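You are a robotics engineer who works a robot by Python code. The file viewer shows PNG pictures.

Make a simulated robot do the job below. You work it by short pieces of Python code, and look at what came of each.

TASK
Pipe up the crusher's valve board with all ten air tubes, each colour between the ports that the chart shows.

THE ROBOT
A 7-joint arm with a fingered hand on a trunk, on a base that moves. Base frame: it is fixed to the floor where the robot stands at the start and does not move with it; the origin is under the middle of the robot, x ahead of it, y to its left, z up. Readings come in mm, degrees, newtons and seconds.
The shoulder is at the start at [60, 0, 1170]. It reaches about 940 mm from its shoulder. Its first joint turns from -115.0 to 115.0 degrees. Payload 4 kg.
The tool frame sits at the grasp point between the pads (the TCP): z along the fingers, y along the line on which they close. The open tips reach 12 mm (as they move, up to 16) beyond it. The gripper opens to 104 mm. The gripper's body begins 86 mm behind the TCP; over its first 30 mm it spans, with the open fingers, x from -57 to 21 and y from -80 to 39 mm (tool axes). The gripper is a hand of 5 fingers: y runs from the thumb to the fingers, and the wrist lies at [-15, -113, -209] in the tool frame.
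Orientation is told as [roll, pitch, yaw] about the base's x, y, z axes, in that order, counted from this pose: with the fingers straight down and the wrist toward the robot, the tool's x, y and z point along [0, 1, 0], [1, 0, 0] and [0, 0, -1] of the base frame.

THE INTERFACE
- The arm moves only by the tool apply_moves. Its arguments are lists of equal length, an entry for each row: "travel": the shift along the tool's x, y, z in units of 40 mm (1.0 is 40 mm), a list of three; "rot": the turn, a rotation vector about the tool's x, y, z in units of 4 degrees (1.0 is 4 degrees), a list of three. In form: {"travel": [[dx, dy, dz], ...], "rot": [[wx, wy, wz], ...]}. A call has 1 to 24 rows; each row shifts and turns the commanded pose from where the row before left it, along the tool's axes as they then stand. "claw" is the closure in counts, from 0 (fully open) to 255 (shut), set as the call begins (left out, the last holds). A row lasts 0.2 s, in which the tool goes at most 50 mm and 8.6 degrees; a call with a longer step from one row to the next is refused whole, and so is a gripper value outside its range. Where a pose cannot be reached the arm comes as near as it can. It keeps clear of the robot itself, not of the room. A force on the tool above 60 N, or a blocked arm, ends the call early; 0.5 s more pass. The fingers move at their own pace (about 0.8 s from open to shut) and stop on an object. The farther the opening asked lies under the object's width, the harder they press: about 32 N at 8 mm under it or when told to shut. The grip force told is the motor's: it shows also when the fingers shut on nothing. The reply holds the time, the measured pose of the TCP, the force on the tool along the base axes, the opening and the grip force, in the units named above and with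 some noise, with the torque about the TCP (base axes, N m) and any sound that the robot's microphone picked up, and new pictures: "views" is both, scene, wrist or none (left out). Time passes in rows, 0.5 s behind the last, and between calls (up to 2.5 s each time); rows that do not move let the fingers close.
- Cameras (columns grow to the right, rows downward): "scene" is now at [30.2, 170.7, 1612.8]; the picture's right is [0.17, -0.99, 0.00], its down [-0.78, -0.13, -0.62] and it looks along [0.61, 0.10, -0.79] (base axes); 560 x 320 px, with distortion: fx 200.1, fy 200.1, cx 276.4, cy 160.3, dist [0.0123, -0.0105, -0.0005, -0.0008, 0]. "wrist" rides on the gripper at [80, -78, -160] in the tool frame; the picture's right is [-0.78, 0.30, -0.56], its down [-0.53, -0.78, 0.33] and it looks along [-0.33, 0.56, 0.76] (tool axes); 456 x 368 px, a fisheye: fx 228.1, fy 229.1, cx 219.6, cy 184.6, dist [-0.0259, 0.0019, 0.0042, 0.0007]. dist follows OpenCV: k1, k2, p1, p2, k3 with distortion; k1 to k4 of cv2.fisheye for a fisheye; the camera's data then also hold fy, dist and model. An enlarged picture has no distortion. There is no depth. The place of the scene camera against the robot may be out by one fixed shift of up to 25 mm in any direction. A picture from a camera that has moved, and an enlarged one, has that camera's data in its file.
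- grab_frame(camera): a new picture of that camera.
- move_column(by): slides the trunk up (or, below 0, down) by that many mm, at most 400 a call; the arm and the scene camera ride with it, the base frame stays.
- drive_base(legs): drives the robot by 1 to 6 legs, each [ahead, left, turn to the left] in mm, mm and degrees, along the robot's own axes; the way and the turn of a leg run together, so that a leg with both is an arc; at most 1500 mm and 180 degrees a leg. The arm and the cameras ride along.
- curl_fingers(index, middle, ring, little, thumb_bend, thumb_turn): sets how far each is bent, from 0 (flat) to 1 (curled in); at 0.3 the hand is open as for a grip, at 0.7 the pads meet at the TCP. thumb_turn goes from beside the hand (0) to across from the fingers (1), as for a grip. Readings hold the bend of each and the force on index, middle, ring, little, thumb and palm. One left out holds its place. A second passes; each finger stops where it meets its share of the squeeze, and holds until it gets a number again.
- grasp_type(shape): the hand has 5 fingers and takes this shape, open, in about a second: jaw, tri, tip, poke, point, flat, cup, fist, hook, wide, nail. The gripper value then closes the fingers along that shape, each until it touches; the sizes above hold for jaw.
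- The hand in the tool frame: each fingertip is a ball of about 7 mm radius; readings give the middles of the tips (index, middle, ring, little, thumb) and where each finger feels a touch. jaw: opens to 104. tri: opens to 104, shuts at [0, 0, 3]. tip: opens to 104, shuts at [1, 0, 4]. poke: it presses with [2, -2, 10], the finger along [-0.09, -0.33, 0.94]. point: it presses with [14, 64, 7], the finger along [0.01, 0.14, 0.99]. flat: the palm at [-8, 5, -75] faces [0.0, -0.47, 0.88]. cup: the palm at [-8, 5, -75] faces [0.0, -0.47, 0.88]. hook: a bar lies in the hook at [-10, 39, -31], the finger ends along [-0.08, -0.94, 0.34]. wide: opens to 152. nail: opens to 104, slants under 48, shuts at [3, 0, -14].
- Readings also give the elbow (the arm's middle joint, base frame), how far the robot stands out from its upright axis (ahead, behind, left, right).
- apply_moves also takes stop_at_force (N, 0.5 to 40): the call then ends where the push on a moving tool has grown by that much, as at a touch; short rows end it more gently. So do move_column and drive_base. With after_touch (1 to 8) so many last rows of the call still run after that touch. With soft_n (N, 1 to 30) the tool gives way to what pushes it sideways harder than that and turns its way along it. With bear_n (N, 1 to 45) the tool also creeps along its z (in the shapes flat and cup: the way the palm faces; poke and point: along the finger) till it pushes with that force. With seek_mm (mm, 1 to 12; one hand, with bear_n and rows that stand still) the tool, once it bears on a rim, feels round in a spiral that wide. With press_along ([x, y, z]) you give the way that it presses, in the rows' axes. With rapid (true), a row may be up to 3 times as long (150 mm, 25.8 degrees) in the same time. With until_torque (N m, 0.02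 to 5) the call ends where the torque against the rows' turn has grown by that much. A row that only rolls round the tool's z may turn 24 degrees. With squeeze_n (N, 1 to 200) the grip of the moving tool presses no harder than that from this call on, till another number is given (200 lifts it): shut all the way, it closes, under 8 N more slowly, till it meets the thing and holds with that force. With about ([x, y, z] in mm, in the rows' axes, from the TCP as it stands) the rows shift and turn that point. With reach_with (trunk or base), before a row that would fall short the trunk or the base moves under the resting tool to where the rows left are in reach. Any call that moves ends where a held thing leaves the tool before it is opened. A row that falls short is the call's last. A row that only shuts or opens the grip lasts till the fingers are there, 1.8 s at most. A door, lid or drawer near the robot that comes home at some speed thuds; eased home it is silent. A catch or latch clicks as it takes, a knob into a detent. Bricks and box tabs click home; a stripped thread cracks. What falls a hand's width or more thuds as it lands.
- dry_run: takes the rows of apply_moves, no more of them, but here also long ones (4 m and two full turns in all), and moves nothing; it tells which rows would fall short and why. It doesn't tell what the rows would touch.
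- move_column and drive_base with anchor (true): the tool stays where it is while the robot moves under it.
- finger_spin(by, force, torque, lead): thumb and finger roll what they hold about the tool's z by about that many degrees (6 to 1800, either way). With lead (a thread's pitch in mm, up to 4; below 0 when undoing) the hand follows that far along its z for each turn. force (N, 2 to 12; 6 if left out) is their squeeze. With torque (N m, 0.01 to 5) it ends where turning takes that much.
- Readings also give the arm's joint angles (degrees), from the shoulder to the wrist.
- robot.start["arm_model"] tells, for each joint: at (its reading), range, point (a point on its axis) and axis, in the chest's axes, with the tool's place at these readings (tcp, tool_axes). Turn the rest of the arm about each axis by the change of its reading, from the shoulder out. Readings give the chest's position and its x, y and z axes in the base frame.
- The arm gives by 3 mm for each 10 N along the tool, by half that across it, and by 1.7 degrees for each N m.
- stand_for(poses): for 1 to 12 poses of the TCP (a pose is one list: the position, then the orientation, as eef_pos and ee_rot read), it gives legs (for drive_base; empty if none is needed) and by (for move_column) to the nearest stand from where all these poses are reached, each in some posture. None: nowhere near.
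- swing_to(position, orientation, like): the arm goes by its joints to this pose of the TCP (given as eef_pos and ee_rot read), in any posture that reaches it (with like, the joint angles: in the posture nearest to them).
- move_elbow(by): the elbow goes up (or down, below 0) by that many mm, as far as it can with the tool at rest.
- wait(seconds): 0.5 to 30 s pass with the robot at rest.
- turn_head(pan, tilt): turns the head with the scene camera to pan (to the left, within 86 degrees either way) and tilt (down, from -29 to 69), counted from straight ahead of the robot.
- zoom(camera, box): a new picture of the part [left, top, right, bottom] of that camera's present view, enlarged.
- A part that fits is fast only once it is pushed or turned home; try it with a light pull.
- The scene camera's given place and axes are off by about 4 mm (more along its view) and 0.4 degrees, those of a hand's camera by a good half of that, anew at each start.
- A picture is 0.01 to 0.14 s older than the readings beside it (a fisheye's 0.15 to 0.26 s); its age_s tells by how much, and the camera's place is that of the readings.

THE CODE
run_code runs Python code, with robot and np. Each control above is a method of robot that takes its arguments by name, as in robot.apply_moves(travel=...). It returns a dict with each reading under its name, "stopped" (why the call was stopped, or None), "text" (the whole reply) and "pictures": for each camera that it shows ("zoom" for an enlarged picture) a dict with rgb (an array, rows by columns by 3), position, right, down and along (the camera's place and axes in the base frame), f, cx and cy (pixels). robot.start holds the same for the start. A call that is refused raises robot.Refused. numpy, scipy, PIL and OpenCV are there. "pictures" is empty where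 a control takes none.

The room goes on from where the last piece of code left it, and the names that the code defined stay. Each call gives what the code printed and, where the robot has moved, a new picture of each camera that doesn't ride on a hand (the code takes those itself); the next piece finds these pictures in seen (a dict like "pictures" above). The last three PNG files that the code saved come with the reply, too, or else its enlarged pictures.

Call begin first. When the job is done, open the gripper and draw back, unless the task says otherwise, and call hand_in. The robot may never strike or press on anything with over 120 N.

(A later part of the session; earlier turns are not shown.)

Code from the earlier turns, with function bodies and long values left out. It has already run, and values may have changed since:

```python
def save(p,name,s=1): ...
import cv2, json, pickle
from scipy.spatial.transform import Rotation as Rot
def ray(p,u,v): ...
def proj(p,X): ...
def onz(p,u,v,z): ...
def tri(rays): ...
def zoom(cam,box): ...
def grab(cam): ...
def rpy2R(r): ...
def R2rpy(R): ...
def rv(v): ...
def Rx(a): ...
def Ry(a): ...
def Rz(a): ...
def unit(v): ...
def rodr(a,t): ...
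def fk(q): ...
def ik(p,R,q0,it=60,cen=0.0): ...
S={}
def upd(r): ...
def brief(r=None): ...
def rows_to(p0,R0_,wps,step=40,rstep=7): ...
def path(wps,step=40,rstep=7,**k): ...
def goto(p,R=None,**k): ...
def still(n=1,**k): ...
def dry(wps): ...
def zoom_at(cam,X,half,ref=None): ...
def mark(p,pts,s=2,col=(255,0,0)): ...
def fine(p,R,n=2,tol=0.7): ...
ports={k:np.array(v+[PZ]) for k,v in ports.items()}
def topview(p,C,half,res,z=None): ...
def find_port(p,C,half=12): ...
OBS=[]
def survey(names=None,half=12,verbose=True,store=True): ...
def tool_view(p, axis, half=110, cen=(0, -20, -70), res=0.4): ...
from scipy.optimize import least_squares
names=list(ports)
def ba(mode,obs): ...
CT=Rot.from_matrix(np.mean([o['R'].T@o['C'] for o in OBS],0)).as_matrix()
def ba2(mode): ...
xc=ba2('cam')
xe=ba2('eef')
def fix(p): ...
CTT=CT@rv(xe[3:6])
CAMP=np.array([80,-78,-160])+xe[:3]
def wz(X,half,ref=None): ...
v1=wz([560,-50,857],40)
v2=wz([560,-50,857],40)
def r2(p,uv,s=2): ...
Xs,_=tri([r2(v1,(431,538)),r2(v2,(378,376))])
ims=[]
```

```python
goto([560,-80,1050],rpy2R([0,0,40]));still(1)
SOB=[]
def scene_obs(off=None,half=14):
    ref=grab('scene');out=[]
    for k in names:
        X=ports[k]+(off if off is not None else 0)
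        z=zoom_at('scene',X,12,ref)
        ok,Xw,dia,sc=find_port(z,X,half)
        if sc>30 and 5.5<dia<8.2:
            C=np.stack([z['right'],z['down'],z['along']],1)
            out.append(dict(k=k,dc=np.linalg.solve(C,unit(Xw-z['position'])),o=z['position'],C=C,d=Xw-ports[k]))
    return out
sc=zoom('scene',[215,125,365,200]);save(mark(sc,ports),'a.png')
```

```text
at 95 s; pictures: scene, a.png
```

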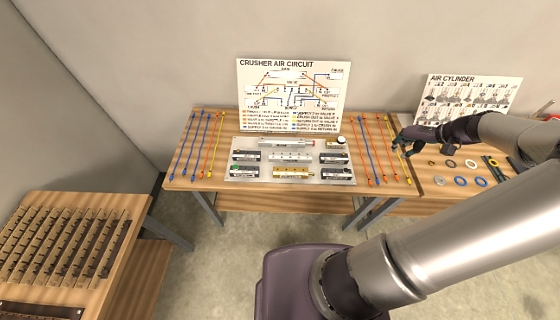

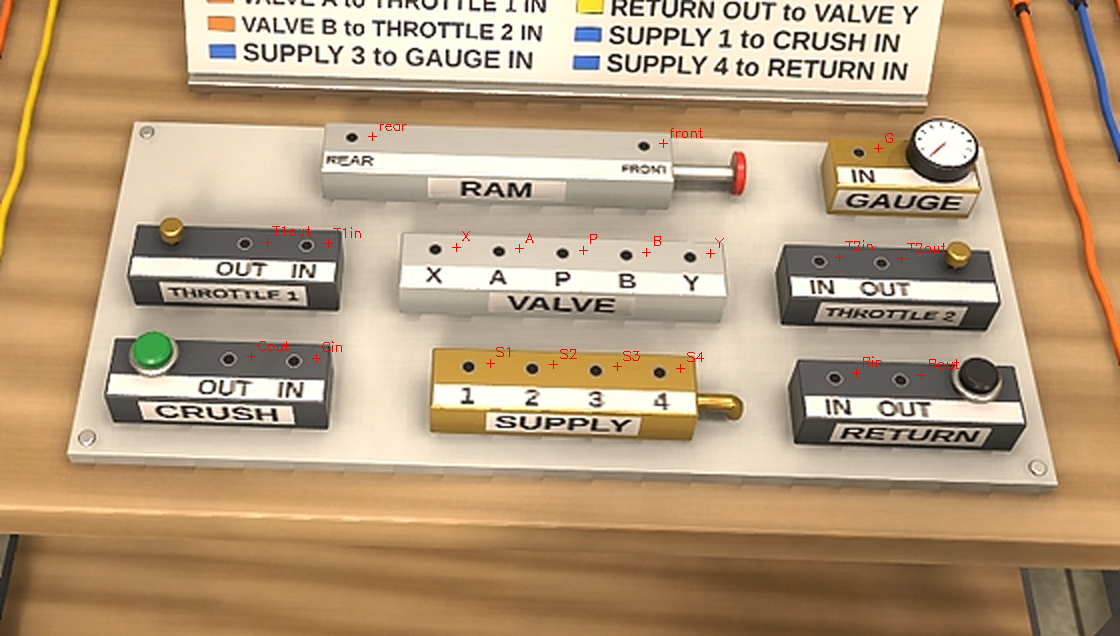

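```python
SOB=scene_obs(np.array([-2,13,0]),12);print(len(SOB))
def sres(x):
    out=[]
    for o in SOB:
        d=unit(o['C']@rv(x[3:])@o['dc']);v=ports[o['k']]-o['o']-x[:3];out.append(v-d*(v@d))
    return np.r_[np.concatenate(out)/0.2,x[3:]/0.4]
xs=least_squares(sres,np.zeros(6),loss='soft_l1').x;print(xs,np.sqrt((sres(xs)[:-3]**2).mean()*3)*.2)
def sfix(p):
    p=dict(p);C=np.stack([p['right'],p['down'],p['along']],1)@rv(xs[3:])
    h=np.array(S['r']['chest axes'])[0];p['position']=p['position']+Rz(np.degrees(np.arctan2(h[1],h[0])))@xs[:3];p['right'],p['down'],p['along']=C.T;return p
def sz(X,half): return sfix(zoom_at('scene',X,half,sfix(grab('scene'))))
def mosaic(x0=480,x1=1020,y0=-300,y1=880,z=857,res=1.0,grid=True):
    ref=sfix(grab('scene'));H=int((x1-x0)/res);W=int((y1-y0)/res)
    J,I=np.meshgrid(np.arange(W),np.arange(H));P=np.stack([x1-I*res,y1-J*res,np.full(I.shape,z)],-1).astype(float)
    out=np.zeros((H,W,3),np.uint8);T=int(270/res)
    for i in range(0,H,T):
        for j in range(0,W,T):
            Q=P[i:i+T,j:j+T];cs=proj(ref,Q[[0,0,-1,-1],[0,-1,0,-1]]);lo=np.maximum(cs.min(0)-2,0);hi=np.minimum(cs.max(0)+2,[560,320])
            if (hi-lo).min()<6:continue
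            zz=sfix(zoom('scene',[*lo,*hi]));uv=proj(zz,Q.reshape(-1,3)).reshape(*Q.shape[:2],2).astype(np.float32)
            out[i:i+T,j:j+T]=cv2.remap(np.ascontiguousarray(zz['rgb']),uv[...,0],uv[...,1],cv2.INTER_CUBIC)
    if grid:
        for x in range(int(np.ceil(x0/50))*50,x1,50):
            i=int((x1-x)/res);cv2.line(out,(0,i),(8,i),(0,0,255),1);cv2.putText(out,str(x),(10,i+4),0,0.4,(0,0,255),1)
            for y in range(int(np.ceil(y0/50))*50,y1,50): cv2.circle(out,(int((y1-y)/res),i),1,(0,0,255),-1)
        for y in range(int(np.ceil(y0/100))*100,y1,100):
            j=int((y1-y)/res);cv2.putText(out,str(y),(j-14,12),0,0.4,(0,0,255),1)
    return out
save(mosaic(),'a.png')
```

```text
20
[ 8.   -2.    0.52 -0.31  0.67 -0.24] 0.07591139028045536
at 95 s; pictures: a.png
```

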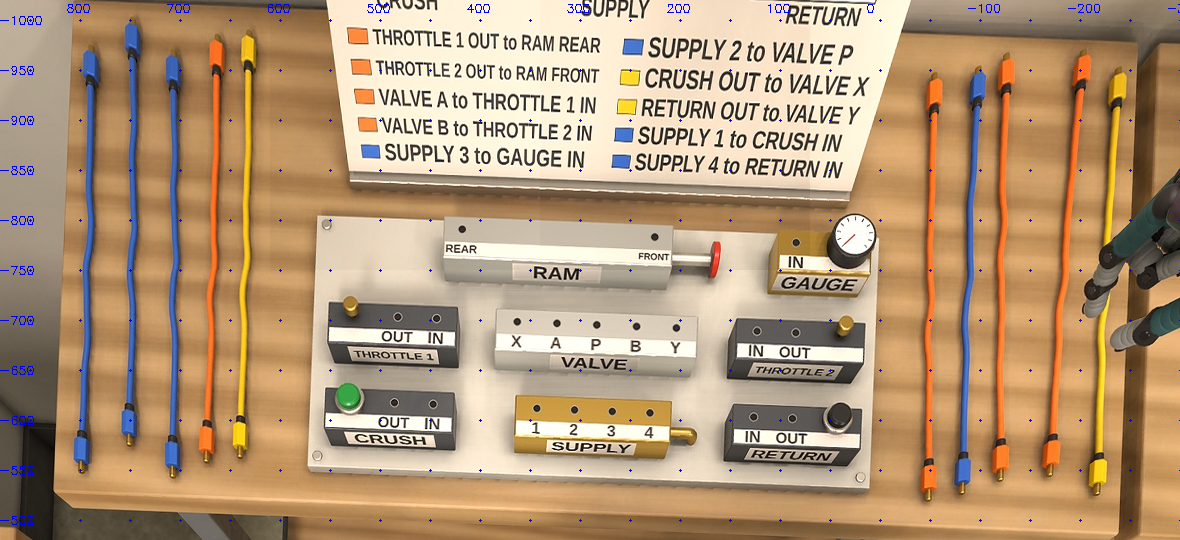

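```python
goto([520,150,1080],rpy2R([0,0,60]))
r=upd(robot.drive_base(legs=[[50,190,0]]));print(r['robot x, y, heading'],r['chest position'])
G=np.array([0.5,0,3.5])
def Rgrip(a,up,th=50):
    # a: plug axis (toward the tip); up: side from which the hand comes (made normal to a)
    a=unit(a);d=-unit(np.array(up,float)-a*np.dot(up,a));t=np.radians(th)
    z=a*np.cos(t)+d*np.sin(t);x=a*np.sin(t)-d*np.cos(t)
    return np.stack([x,np.cross(z,x),z],1)
Rp=Rgrip([-1,0,0],[0,0,1]);print(R2rpy(Rp))
wps=[([560,500,1050],rpy2R([10,0,90])),([581,674,940],Rp)]
print(dry(wps+[([581,674,860],Rp)]))
```

```text
[155.8, 396.5, -0.3] [153.7, 397.7, 1171.0]
[40.  0. 90.]
every row is in reach
fingertips at the last pose, as now bent (base frame): [[579.0, 689.0, 859.0], [619.0, 670.0, 891.0], [637.0, 666.0, 887.0], [649.0, 665.0, 884.0], [580.0, 658.0, 859.0]]
at 99 s; pictures: scene
```

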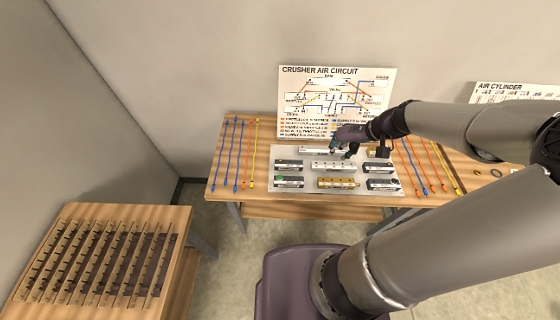

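```python
path(wps[:1]+[([581,674,930],Rp)],claw=205);still(2);brief();print(S['r']['elbow'],S['r']['fingertips'])
survey(store=False)
v=wz([581,674,857],30);save(v,'a.png',2);save(grab('wrist'),'b.png',2)
```

```text
t 102.9 p [581.1, 671.7, 932.4] rot [40.1, 0.2, 90.0] F [-0.18, -0.02, 0.01] w 18.6 q [4.7, 66.8, 36.9, 78.2, 15.3, 64.1, -67.1]
[530.8, 367.6, 1309.2] [[-0.1, 17.1, 3.6], [-8.2, -2.1, -47.1], [-24.6, -7.0, -55.1], [-35.9, -8.3, -60.7], [0.0, -18.3, 3.6]]
{}
at 103 s; pictures: scene, a.png, b.png
```

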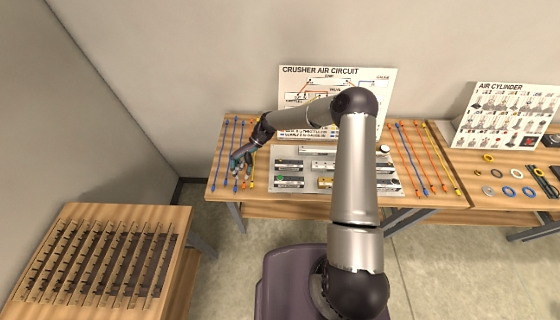

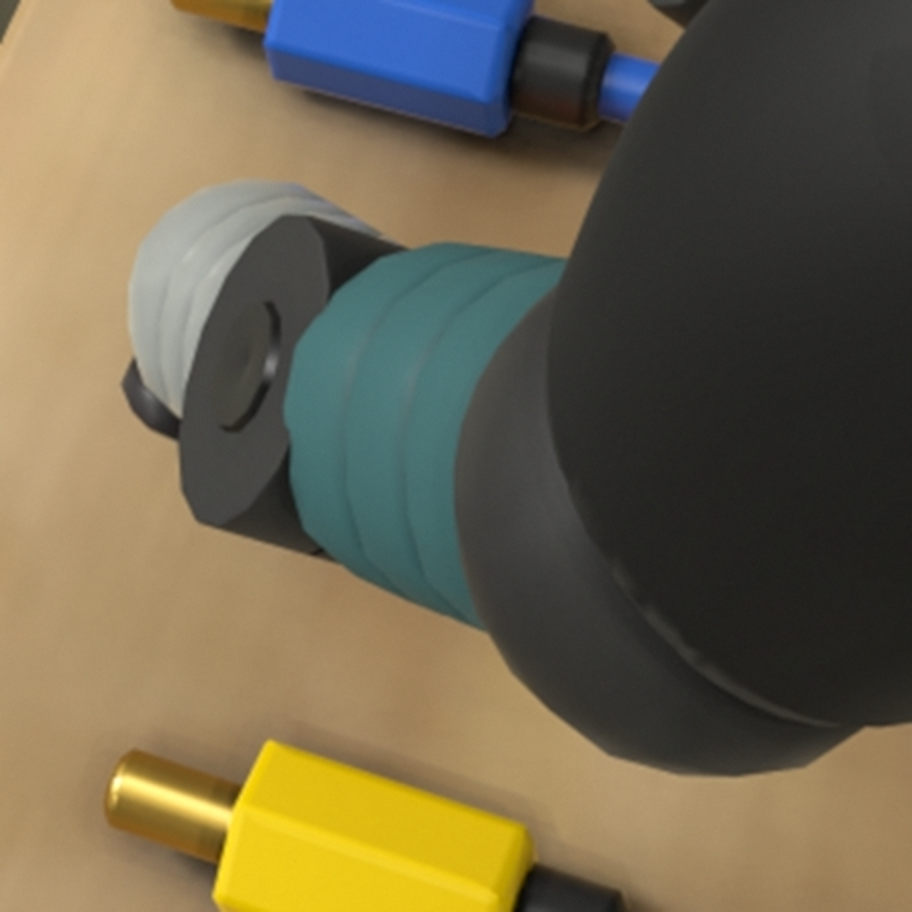

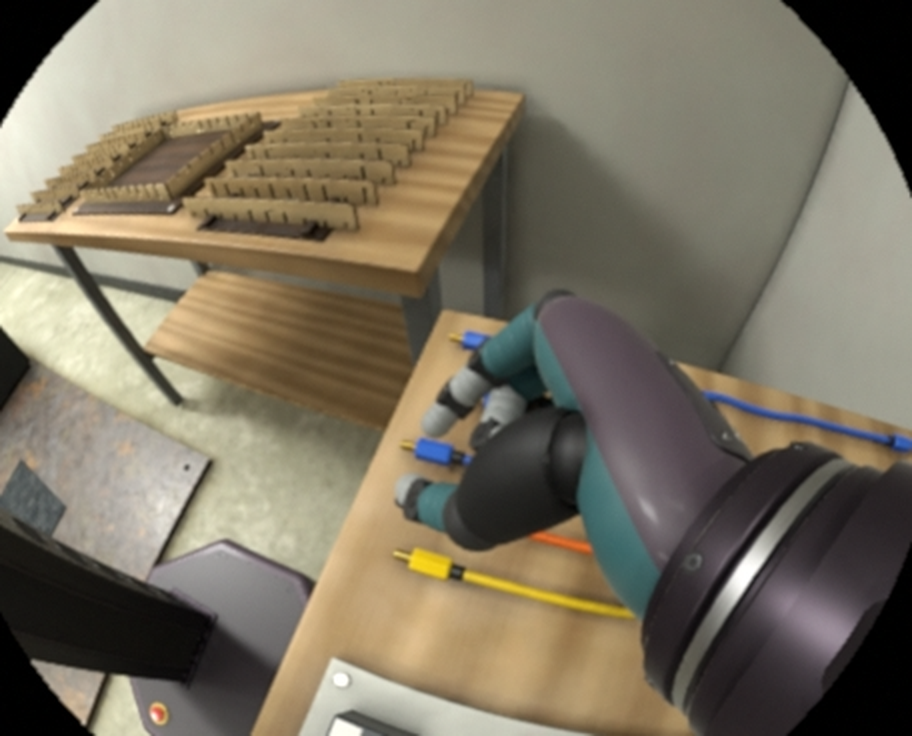

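```python
from scipy.optimize import minimize
def cmask(rgb,col):
    hsv=cv2.cvtColor(np.ascontiguousarray(rgb).astype(np.float32)/255,cv2.COLOR_RGB2HSV);h,s,v=hsv[...,0],hsv[...,1],hsv[...,2]
    sg=lambda x:1/(1+np.exp(-np.clip(x,-30,30)))
    if col=='o': return sg((s-0.64)/0.03)*sg((31-h)/1.2)*sg((h-8)/2)*sg((v-0.45)/0.04)
    if col=='y': return sg((s-0.66)/0.03)*sg((h-42)/1.2)*sg((60-h)/2)*sg((v-0.55)/0.04)
    if col=='b': return sg((s-0.42)/0.04)*sg((h-205)/3)*sg((245-h)/3)*sg((v-0.25)/0.04)
    if col=='k': return sg((0.33-v)/0.03)*sg((0.45-s)/0.05)
    if col=='g': return sg((0.22-s)/0.03)+sg((h-150)/4)*sg((200-h)/3)
def frame(a):
    a=unit(a);u=unit(np.cross(a,[0,0,1]) if abs(a[2])<0.9 else np.cross(a,[1,0,0]));return u,np.cross(u,a)
def ring(c,a,s,r,n=16,ph=0):
    u,w=frame(a);t=np.arange(n)*2*np.pi/n+ph
    return c+s*a+r*(np.outer(np.cos(t),u)+np.outer(np.sin(t),w))
def parts(c,a,ph=np.pi/6):
    return dict(sleeve=np.vstack([ring(c,a,11,6.85,6,ph),ring(c,a,-10.3,6.85,6,ph),ring(c,a,-11,6.1,6,ph)]),
      collar=np.vstack([ring(c,a,-11,4.2),ring(c,a,-18.3,4.2),ring(c,a,-19,3.5)]),
      nip=np.vstack([ring(c,a,11,3),ring(c,a,20.8,3),ring(c,a,22,2)]),
      tube=np.vstack([ring(c,a,-19,3),ring(c,a,-32,3)]))
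def hull(p,X):
    uv=proj(p,X);return uv[cv2.convexHull(uv.astype(np.float32),returnPoints=False)[:,0]]
def sdf(h,Q):
    e=np.roll(h,-1,0)-h;n=np.stack([e[:,1],-e[:,0]],1);n/=np.linalg.norm(n,axis=1)[:,None]+1e-9
    if ((h.mean(0)-h)*n).sum()>0:n=-n
    return (Q@n.T-(h*n).sum(1)).max(1)
def draw_plug(p,c,a,ph=np.pi/6,s=2,im=None):
    if im is None: im=cv2.resize(np.ascontiguousarray(p['rgb']),None,fx=s,fy=s,interpolation=cv2.INTER_CUBIC)
    for k,X in parts(c,a,ph).items():
        cv2.polylines(im,[np.round(((hull(p,X)+.5)*s-.5)*16).astype(np.int32)],True,(0,255,0),1,cv2.LINE_AA,4)
    return im
def fit_plug(views,col,c,a,mode='flat',ph=np.pi/6,prior=None,occ=False,sched=(2.5,1.0,0.35)):
    # mode flat: lies on a level top (z and pitch held); free: all
    c=np.array(c,float);a=unit(a);x=np.zeros(6);u,w=frame(a)
    def pose(x): return c+x[:3],unit(a+np.radians(x[3])*u+np.radians(x[4])*w),ph+np.radians(x[5])
    sig=np.array([30,30,0.05,60,0.3,30.]) if mode=='flat' else np.array([30,30,30,60,60,60.])
    for bl in sched:
        D=[];cc,aa,pp=pose(x)
        for p in views:
            k=p['f']/((cc-p['position'])@p['along']) # px per mm
            st=max(1,int(k*0.35));H,W=p['rgb'].shape[:2];V,U=np.mgrid[0:H:st,0:W:st];Q=np.stack([U.ravel(),V.ravel()],1).astype(float)
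            pt=parts(cc,aa,pp);ds=sdf(hull(p,pt['sleeve']),Q);dk=sdf(hull(p,pt['collar']),Q);dt=sdf(hull(p,pt['tube']),Q);dn=sdf(hull(p,pt['nip']),Q)
            sel=(np.minimum(ds,dk)<k*(1.5+3*bl))|(dt<k*2)&(sdf(hull(p,ring(cc,aa,-23,6)),Q)<k*6)
            sg_=max(0.6,bl*k*0.8);m0=cmask(p['rgb'],col);k0=cmask(p['rgb'],'k')
            m=cv2.GaussianBlur(m0,(0,0),sg_)[::st,::st].ravel()[sel];mk=cv2.GaussianBlur(k0,(0,0),sg_)[::st,::st].ravel()[sel]
            wt=np.ones(sel.sum())
            if col=='y': wt*=dn[sel]>k*0.7
            wk=wt*1.0
            if occ:
                g=np.clip(cmask(p['rgb'],'g')+k0,0,1);g=cv2.GaussianBlur(g,(0,0),max(1,0.3*k))[::st,::st].ravel()[sel]
                wt=wt*~((g>0.15)&(ds[sel]<-0.0*k)&(m<0.9));wk*=0
            D.append((p,Q[sel],m,mk,wt,wk,max(0.6,bl*k*0.5),st/k))
        def res(x):
            cc,aa,pp=pose(x);pt=parts(cc,aa,pp);out=[x/sig*0.5]
            for p,Q,m,mk,wt,wk,s_,sc in D:
                M={k:1/(1+np.exp(np.clip(sdf(hull(p,X),Q)/s_,-30,30))) for k,X in pt.items()}
                if (p['position']-cc)@aa>11: ms=M['sleeve']*(1-M['nip']);kk=M['collar']*(1-M['sleeve']);ms=ms+M['tube']*(1-M['collar'])*(1-M['sleeve'])
                else:
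                    front=(p['position']-cc)@aa<-11
                    kk=M['collar']*(1-M['tube'])*(1 if front else 1-M['sleeve']);ms=np.clip(M['sleeve']*(1-M['collar']*front)+M['tube'],0,1)
                out+= [(ms-m)*wt*sc,(kk-mk)*wk*sc*0.7]
            if prior: out.append(prior(cc,aa))
            return np.concatenate(out)
        s=least_squares(res,x,diff_step=None,x_scale=[1,1,1,4,4,10],max_nfev=15,jac=lambda x:np.stack([(res(x+d)-res(x-d))/(2*np.abs(d).sum()) for d in np.diag([.05,.05,.05,.2,.2,1])],1));x=s.x
    return (*pose(x),s.cost)
goto([630,674,925],Rp);still(2);brief()
v=wz([581,674,857],28)
import time;t0=time.time();c,a,ph,cost=fit_plug([v],'o',[581,674,857.3],[-1,0,0]);print(c,a,np.degrees(ph),cost,time.time()-t0)
save(draw_plug(v,c,a,ph),'a.png')
```

```text
t 104.3 p [628.8, 673.4, 925.6] rot [40.0, -0.2, 90.0] F [0.06, -0.09, -0.04] w 18.6 q [2.2, 72.2, 35.8, 65.1, 14.1, 71.4, -66.0]
[581.29 672.62 857.3 ] [-1.    0.03 -0.  ] 27.503281398663287 43.79441270808231 7.361831426620483
at 104 s; pictures: scene, a.png
```

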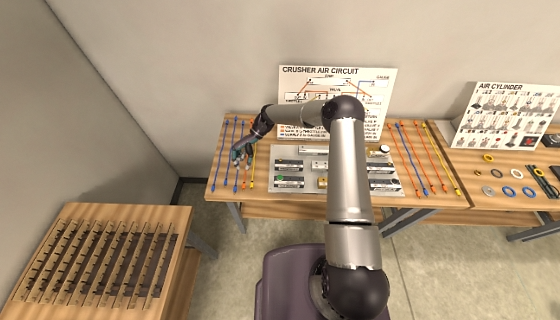

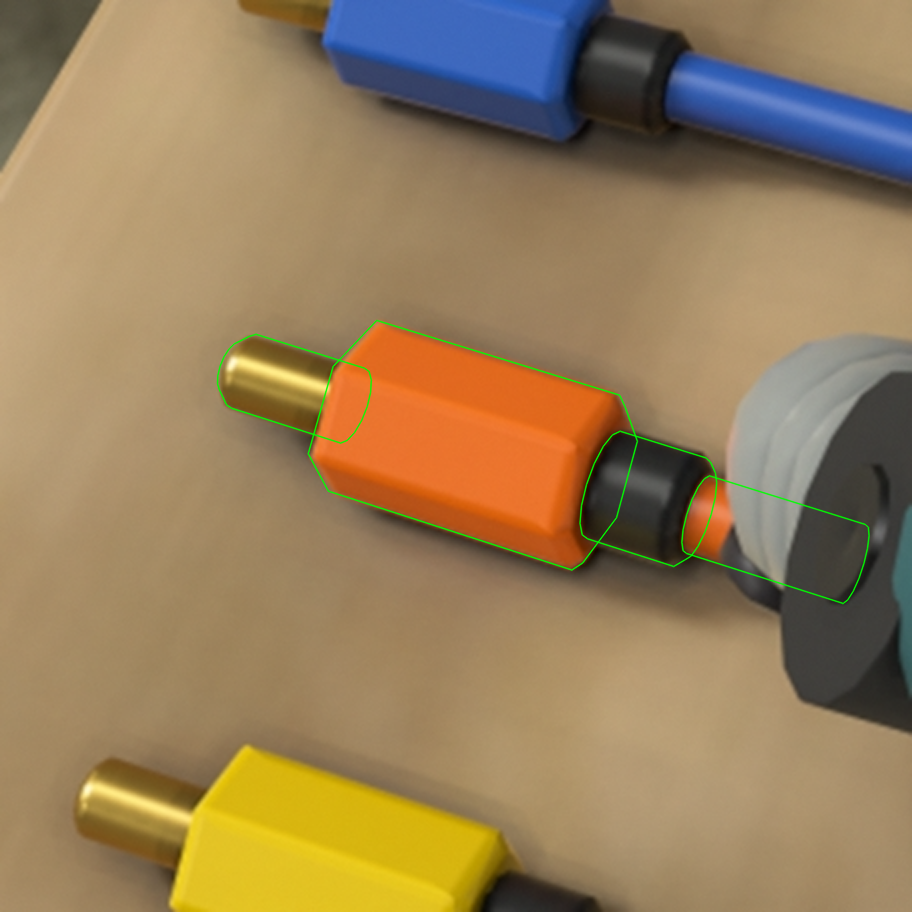

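```python
def truepose():
    w=fix(grab('wrist'));S['tp'],S['tR']=w['p'],w['R'];return w['p'],w['R']
def servo(X,R,loc=None,n=3,tol=0.5,**k):
    # bring tool point loc to X, tool to R, by the averaged pose
    loc=G if loc is None else loc
    for i in range(n+1):
        p,Rt=truepose();e=np.array(X)-R@loc-p;dR=R@Rt.T
        if i==n or (np.linalg.norm(np.array(X)-p-Rt@loc)<tol and np.degrees(Rot.from_matrix(dR).magnitude())<0.6):break
        r=goto(S['p']+e,dR@S['R'],**k)
        if r['stopped']:break
        still(1)
    return p+Rt@loc
def rel(d,step=40,**k): return goto(S['p']+np.array(d,float),S['R'],step=step,**k)
Rp=Rgrip(a,[0,0,1]);g=c-1.0*a
print(servo(g+[0,0,30],Rp,n=1));print(servo(g+[0,0,5],Rp))
r=rel([0,0,-8],step=1,stop_at_force=2);brief();p,Rt=truepose();print(p+Rt@G,r['fingertips'],r['finger forces']);print(r['text'])
v=wz(c,28);save(draw_plug(v,c,a,ph),'a.png')
```

```text
[582.21 674.95 887.72]
[583.34 673.4  861.87]
STOPPED: stopped in row 6: the force on the tool changed by as much as was asked; the commanded pose now lies on the row's line, as far along as the tool got
t 110.0 p [586.2, 672.7, 863.1] rot [40.0, 0.5, 88.0] F [-0.1, 0.6, 0.7] w 20.2 q [3.8, 75.4, 35.0, 74.2, 13.9, 59.9, -69.8]
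[583.58 672.23 860.23] [[-0.1, 17.1, 3.6], [-8.2, -2.1, -47.1], [-24.6, -7.0, -55.1], [-35.9, -8.3, -60.7], [1.4, -18.2, 2.8]] [0.1, 0.0, 0.0, 0.0, 0.5, 0.0]
clock: 110.0
eef_pos: [586.2, 672.7, 863.1]
ee_rot: [40.0, 0.5, 88.0]
contact_force: [-0.1, 0.6, 0.7]
wrist_torque: [0.01, 0.0, -0.01]
gripper_width: 20.2
gripper_force: 0.0
shape: tip
bend: [0.62, 0.93, 0.95, 0.96, 0.62, 1.0]
finger forces: [0.1, 0.0, 0.0, 0.0, 0.5, 0.0]
fingertips: [[-0.1, 17.1, 3.6], [-8.2, -2.1, -47.1], [-24.6, -7.0, -55.1], [-35.9, -8.3, -60.7], [1.4, -18.2, 2.8]]
touch: [-, -, -, -, [-5.3, -19.8, 11.6]]
joint angles: [3.8, 75.4, 35.0, 74.2, 13.9, 59.9, -69.8]
elbow: [550.2, 372.7, 1259.8]
joints allow a turn about the tool's z of: [190.0, -70.0]
trunk travel left (down, up): [-750.0, 240.0]
robot x, y, heading: [155.9, 396.8, -0.3]
stands out: [631.0, 276.0, 321.0, 276.0]
chest position: [156.4, 399.4, 1169.7]
chest axes: [[1.0, -0.0058, -0.002], [0.0058, 1.0, -0.001], [0.002, 0.001, 1.0]]
head pan, tilt: [0.0, 55.0]
stopped in row 6: the force on the tool changed by as much as was asked; the commanded pose now lies on the row's line, as far along as the tool got
at 110 s; pictures: scene, a.png
```

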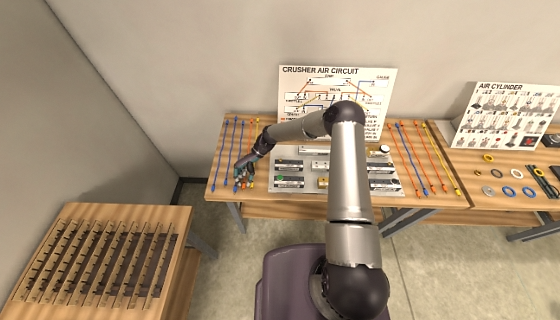

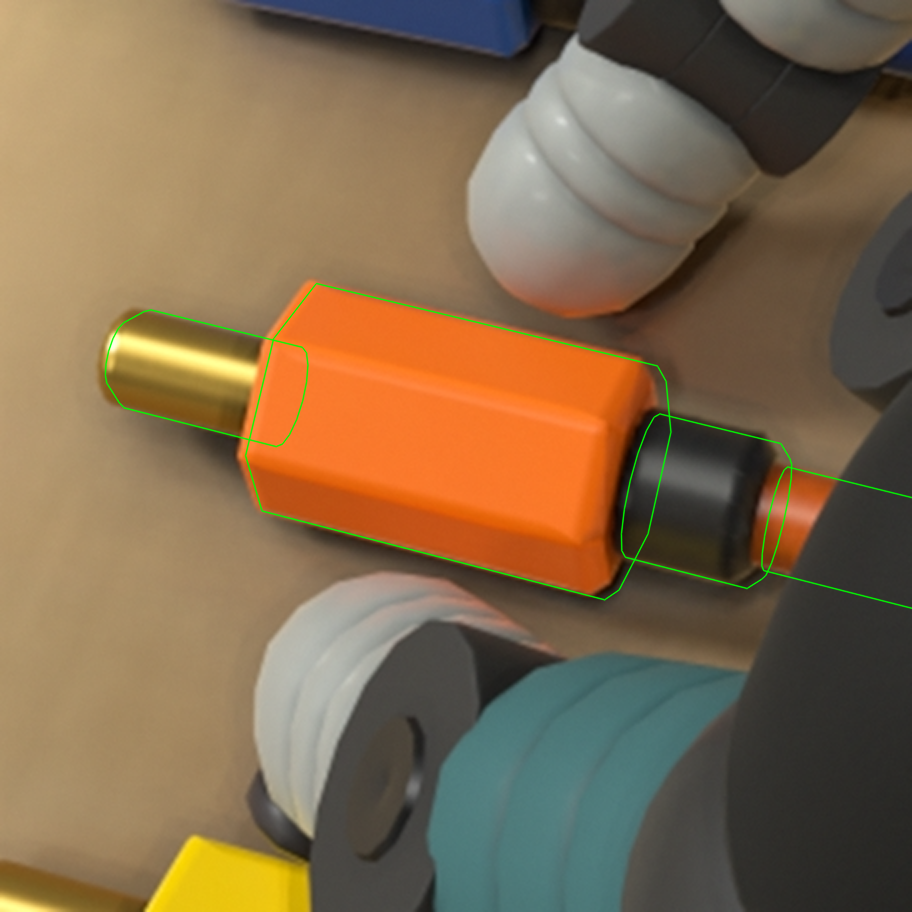

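```python
def fb(r=None):
    r=r or S['r'];print('  w',r['gripper_width'],'gf',r['gripper_force'],'tips',r['fingertips'][0],r['fingertips'][4],'ff',r['finger forces'],'touch',r.get('touch'),'F',r.get('mean force',r['contact_force']))
r=rel([-1,0.3,-1.5],step=1);fb()
r=still(4,claw=255,squeeze_n=12);fb()
v=wz(c,28);save(v,'a.png',2)
r=rel([0,0,20],step=5);fb();brief()
v=wz(S['p']+S['R']@G,28);save(v,'b.png',2)
save(sz(S['p'],12),'c.png',2)
```

```text
w 21.5 gf 0.1 tips [-0.1, 17.1, 3.6] [-0.2, -19.7, 2.1] ff [0.0, 0.0, 0.0, 0.0, 3.2, 0.1] touch [None, None, None, None, [-5.5, -21.4, 11.4]] F [1.7, -0.6, 3.9]
  w 7.4 gf 12.4 tips [2.3, 8.6, 3.7] [0.8, -10.9, 3.2] ff [9.7, 0.1, 0.0, 0.0, 10.2, 0.0] touch [[-0.7, 4.4, 5.8], None, None, None, [0.0, -7.4, 5.2]] F [0.69, -0.58, 3.8]
  w 7.3 gf 5.5 tips [0.6, 9.7, 3.5] [1.2, -12.3, 2.3] ff [3.7, 0.1, 0.1, 0.0, 3.8, 0.0] touch [[-0.8, 5.2, 6.2], None, None, None, [-0.9, -5.3, 4.0]] F [0.0, 0.5, 0.3]
t 113.7 p [585.1, 673.0, 880.1] rot [39.8, 0.4, 87.9] F [0.0, 0.5, 0.3] w 7.3 q [4.3, 73.1, 35.6, 75.7, 14.2, 60.4, -68.9]
at 114 s; pictures: scene, a.png, b.png, c.png
```

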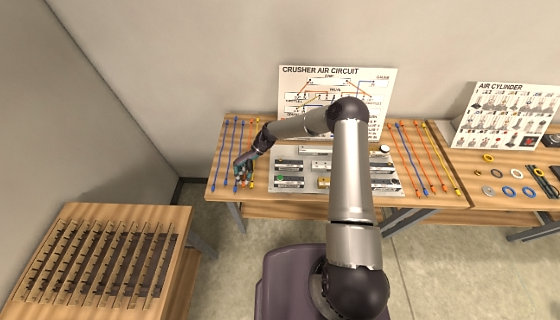

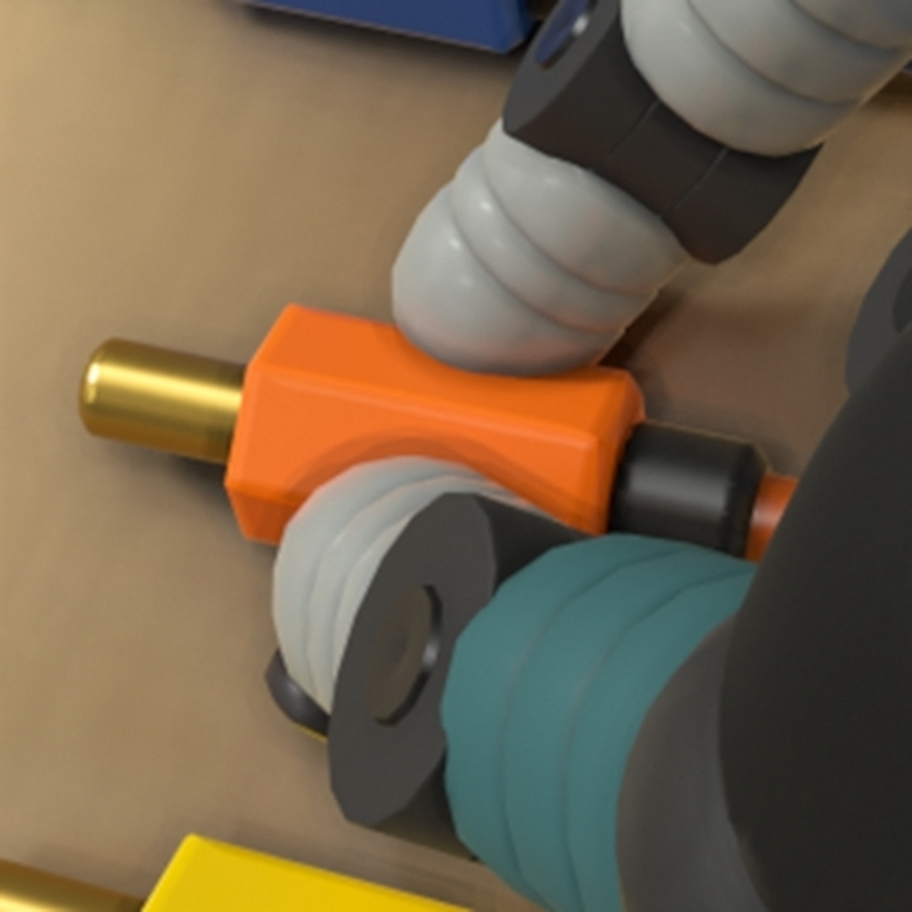

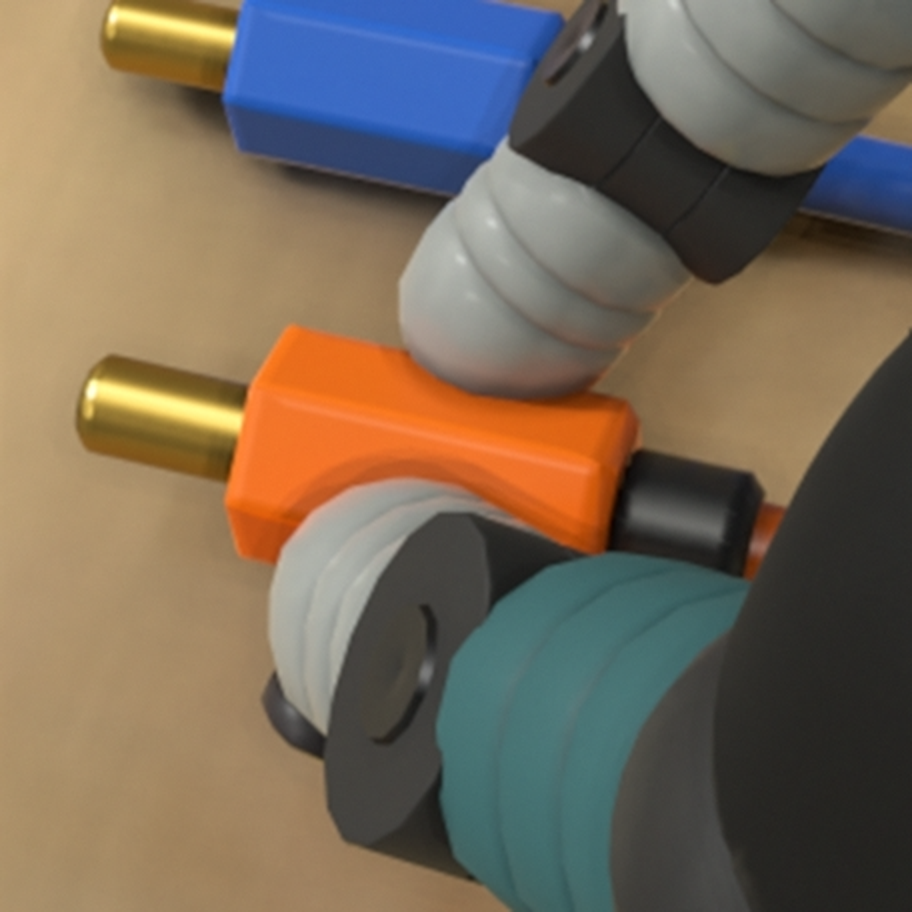

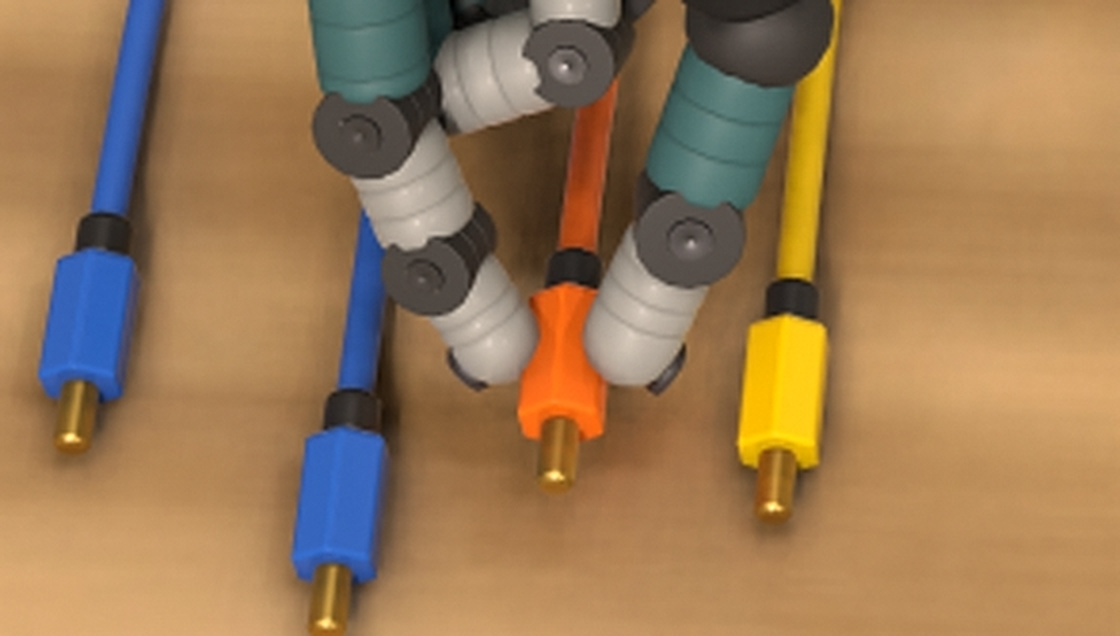

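```python
H={}
def inhand(col,show='a.png',scene=True,sched=(1.2,0.35),save_=True):
    ref=fix(grab('wrist'));p,R=ref['p'],ref['R'];S['tp'],S['tR']=p,R
    ft=np.array(S['r']['fingertips']);mid=(ft[0]+ft[4])/2
    c0=p+R@H['c'];a0=R@H['a']
    v=wz(c0+3*a0,30,ref)
    def prior(cc,aa):
        cl=R.T@(cc-p);al=R.T@aa;q=cl+al*((mid-cl)@al)
        return np.array([(q[1]-mid[1])/0.3])
    c,a,ph,cost=fit_plug([v],col,c0,a0,'free',H.get('ph',np.pi/6),prior,occ=True,sched=sched)
    H.update(c=R.T@(c-p),a=R.T@a,ph=ph);al=H['a']
    q=H['c']-mid;print('inhand c',H['c'],'theta %.1f side %.1f'%(np.degrees(np.arctan2(al[0],al[2])),np.degrees(np.arcsin(al[1]))),'along %.1f off %.1f'%(q@al,q@unit(np.cross(al,[0,1,0]))),'world a',a,'tip',c+22*a,'cost %.1f'%cost)
    ims=[draw_plug(v,c,a,ph,s=1.4)]
    if scene:
        s_=sz(c,9);im=draw_plug(s_,c,a,ph,s=2);im=im[:,240:880];ims.append(cv2.resize(im,(640,ims[0].shape[0])))
    H['im']=np.hstack(ims)
    if show: save(H['im'],show)
    return c,a
t=np.radians(50);H.update(c=np.array([0,-1,6.]),a=np.array([np.sin(t),0,np.cos(t)]),ph=np.pi/6)
inhand('o')
r=still(4,claw=255,squeeze_n=25);fb()
inhand('o','b.png')
```

```text
inhand c [ 0.67 -1.44  5.78] theta 56.3 side -5.5 along 1.4 off 2.5 world a [-0.99 -0.06  0.11] tip [559.62 670.51 878.16] cost 22.3
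STOPPED: stopped in row 3: the held thing left the tool; the commanded pose is now the measured one
  w 0.0 gf 10.2 tips [0.7, 5.4, 4.5] [0.8, -7.7, 2.9] ff [0.0, 0.0, 0.0, 0.1, 0.0, 0.0] touch None F [0.29, -0.45, 0.15]
inhand c [-3.05 -0.82  6.52] theta 54.9 side -10.2 along -1.5 off 4.5 world a [-0.99 -0.14  0.08] tip [562.21 669.21 874.64] cost 29.1
at 115 s; pictures: scene, a.png, b.png
```

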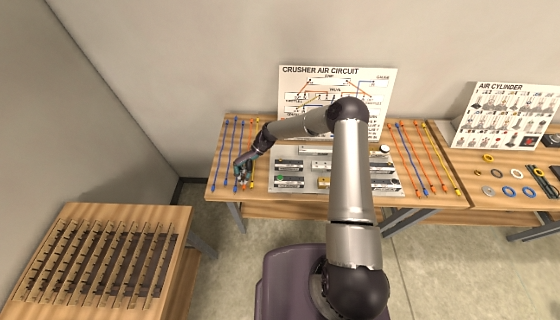

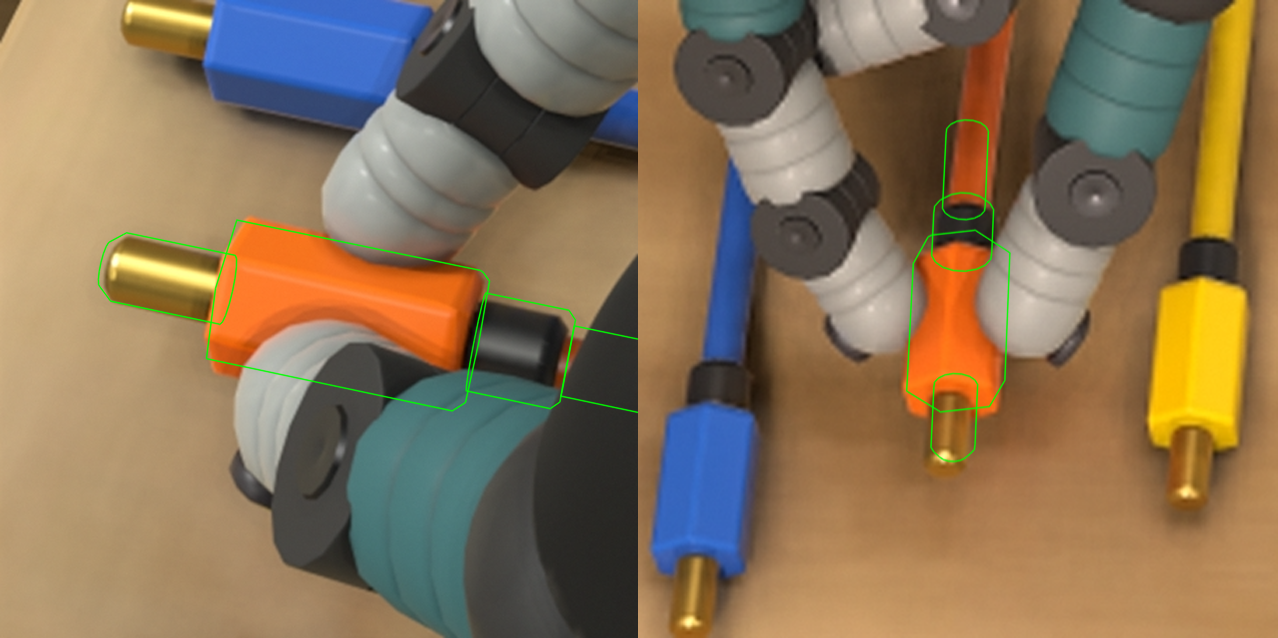

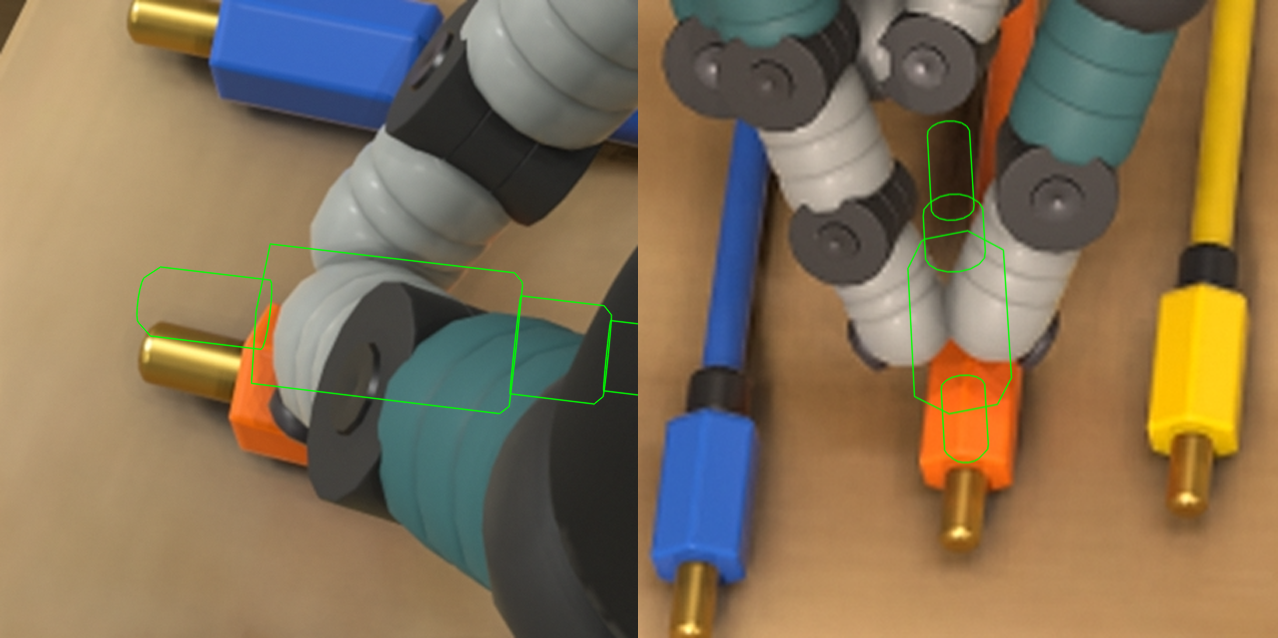

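```python
still(1,claw=200)
rel([45,0,50]);still(1)
v=wz([583,670,856],28);c,a,ph,cost=fit_plug([v],'o',[584,670,856],[-1,0,0],sched=(2.5,0.5));print(c,a,np.degrees(ph),cost)
save(draw_plug(v,c,a,ph,s=1),'c.png')
upd(robot.grasp_type(shape='nail'))
ims=[]
for cl in [150,190,215,230]:
    r=still(3,claw=cl);fb();ims.append(sz(S['p']+S['R']@[0,0,-20],11)['rgb'])
save(np.vstack([np.hstack(ims[:2]),np.hstack(ims[2:])]),'a.png')
```

```text
[579.15 671.92 856.  ] [-1.    0.01  0.  ] 26.261481285124898 37.955785026101665
  w 42.4 gf 0.2 tips [0.9, 27.9, -13.3] [1.1, -29.5, -15.9] ff [0.0, 0.1, 0.0, 0.1, 0.0, 0.1] touch None F [0.16, 0.09, -0.01]
  w 26.6 gf 0.1 tips [1.9, 21.3, -14.4] [1.6, -20.9, -15.1] ff [0.0, 0.0, 0.1, 0.1, 0.0, 0.0] touch None F [0.0, -0.11, 0.03]
  w 16.6 gf 0.0 tips [3.1, 15.1, -13.9] [2.1, -16.0, -15.0] ff [0.1, 0.0, 0.0, 0.0, 0.0, 0.0] touch None F [-0.05, -0.12, 0.17]
  w 9.9 gf 0.1 tips [3.4, 12.2, -13.7] [1.9, -13.0, -15.0] ff [0.0, 0.1, 0.0, 0.0, 0.0, 0.1] touch None F [0.0, -0.13, -0.17]
at 124 s; pictures: scene, c.png, a.png
```

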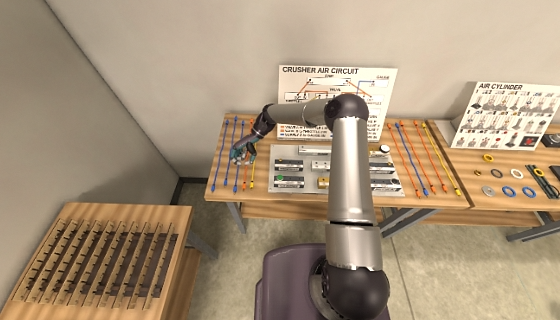

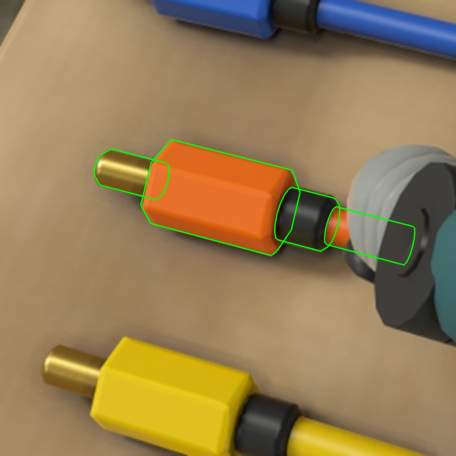

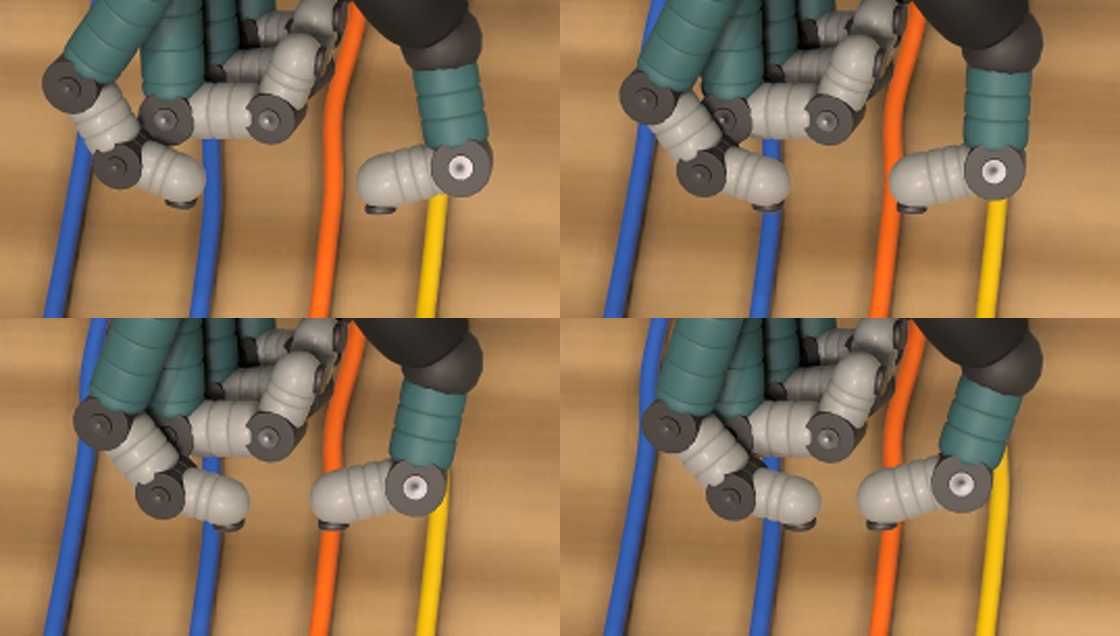

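```python
upd(robot.grasp_type(shape='tip'));still(3,claw=205)
TZ=850.
def weak_pick(c,a,th=50,back=1.0,sq=5):
    Rp=Rgrip(a,[0,0,1],th);g=c-back*a
    servo(g+[0,0,25],Rp,n=1);servo(g+[0,0,7],Rp,n=2,tol=0.7)
    r=rel([0,0,-9],step=1,stop_at_force=3.5)
    p,Rt=truepose();print('G',p+Rt@G-g);fb()
    r=still(5,claw=255,squeeze_n=sq);fb()
    r=rel([0,0,9],step=3);fb()
    return r
weak_pick(c,a)
r=rel([-98,2,0],step=8);fb();brief()
save(sz(S['p'],22),'a.png',2)
```

```text
STOPPED: stopped in row 6: the force on the tool changed by as much as was asked; the commanded pose now lies on the row's line, as far along as the tool got
G [-1.57  1.07  3.69]
  w 19.8 gf 0.1 tips [0.9, 16.6, 4.3] [1.1, -18.0, 3.4] ff [0.0, 0.0, 0.0, 0.0, 1.1, 0.0] touch [None, None, None, None, [-5.2, -20.2, 11.9]] F [0.4, 0.3, 0.0]
  w 4.0 gf 3.0 tips [0.7, 9.8, 4.5] [0.7, -11.7, 2.8] ff [3.5, 0.1, 0.0, 0.1, 3.3, 0.0] touch [[-0.3, 5.6, 7.6], None, None, None, [-0.8, -6.6, 5.8]] F [0.04, 0.09, 1.35]
  w 3.9 gf 2.7 tips [0.7, 9.8, 4.5] [0.2, -11.4, 3.0] ff [2.4, 0.1, 0.1, 0.1, 2.4, 0.1] touch [[-0.7, 4.8, 7.2], None, None, None, [-0.8, -6.2, 6.0]] F [0.0, -0.3, -0.2]
STOPPED: stopped in row 3: the held thing left the tool; the commanded pose is now the measured one
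  w 0.3 gf 3.0 tips [0.3, 4.6, 3.5] [-0.6, -6.3, 3.1] ff [0.0, 0.0, 0.0, 0.0, 0.0, 0.0] touch None F [0.3, -0.8, 0.7]
t 135.5 p [574.5, 672.2, 872.1] rot [40.0, 0.0, 89.5] F [0.3, -0.8, 0.7] w 0.3 q [4.4, 74.0, 36.0, 76.8, 13.3, 59.8, -70.1]
at 135 s; pictures: scene, a.png
```

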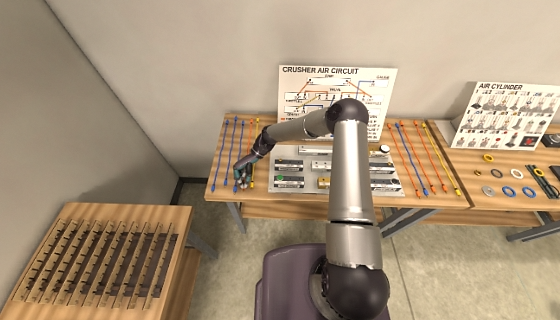

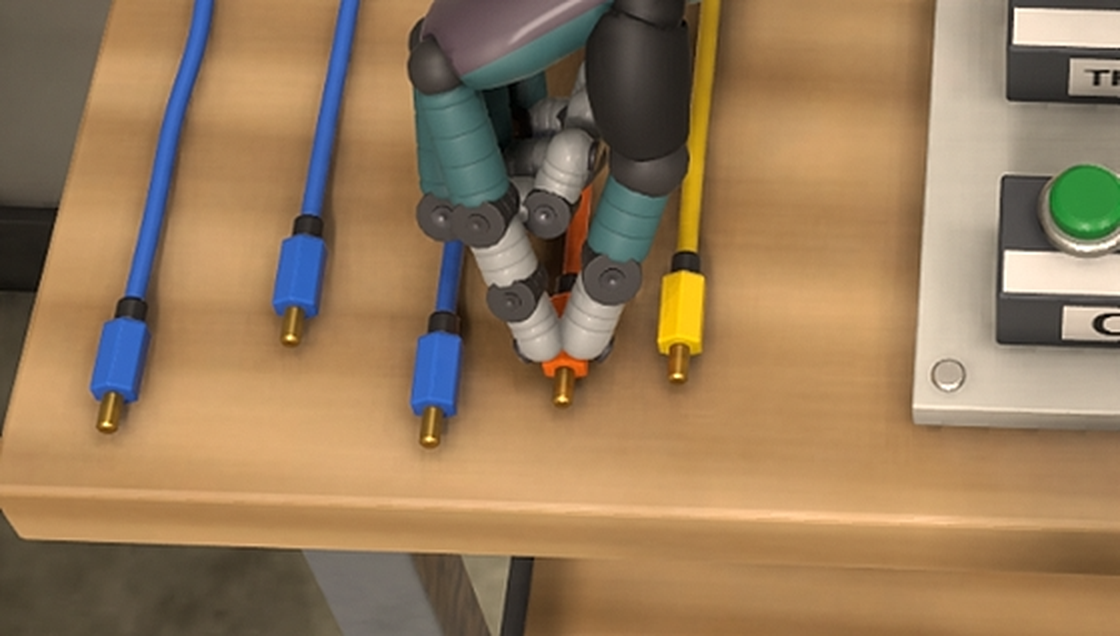

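```python
still(1,claw=205);rel([45,0,45]);still(1)
v=wz([577,672,856],28);c,a,ph,cost=fit_plug([v],'o',[577,672,856],[-1,0,0],sched=(2.5,0.5));print(c,a,np.degrees(ph),cost)
Rp=Rgrip(a,[0,0,1],50);g=c-1*a
servo(g+[0,0,25],Rp,n=1);servo(g+[0,0,7],Rp,n=2,tol=0.7)
for i in range(6):
    r=rel([0,0,-1.5 if i else -3],step=1);still(2);p,Rt=truepose();print('G',p+Rt@G-g);fb()
    if S['r']['mean force'][2]>9:break
save(sz(S['p'],8),'a.png',2)
```

```text
[578.13 672.74 856.  ] [-1.  0.  0.] 25.03515578356084 65.01296867537033
G [ 0.03 -0.67  4.46]
  w 19.8 gf 0.1 tips [-0.2, 17.0, 4.2] [-0.3, -17.6, 3.0] ff [0.0, 0.0, 0.0, 0.0, 0.1, 0.0] touch None F [-0.1, -0.05, -0.1]
G [ 0.99 -0.44  3.53]
  w 20.5 gf 0.0 tips [-0.2, 17.0, 4.2] [1.0, -18.2, 3.6] ff [0.8, 0.1, 0.0, 0.1, 3.0, 0.0] touch [[-5.1, 17.5, 11.6], None, None, None, [-5.2, -20.2, 11.6]] F [0.66, 0.06, 3.65]
G [ 0.62 -0.8   3.38]
  w 20.8 gf 0.1 tips [-0.2, 17.0, 4.2] [1.0, -18.2, 3.6] ff [2.6, 0.1, 0.1, 0.0, 5.1, 0.0] touch [[-5.7, 17.9, 11.3], None, None, None, [-4.4, -20.5, 12.0]] F [-0.08, -0.61, 8.04]
G [-0.06 -0.94  3.35]
  w 21.8 gf 0.0 tips [-0.2, 17.0, 4.2] [1.0, -18.2, 3.6] ff [1.6, 0.1, 0.0, 0.0, 10.4, 0.1] touch [[-4.7, 17.3, 10.7], None, None, None, [-5.4, -19.8, 11.1]] F [0.31, -0.83, 11.63]
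at 147 s; pictures: scene, a.png
```

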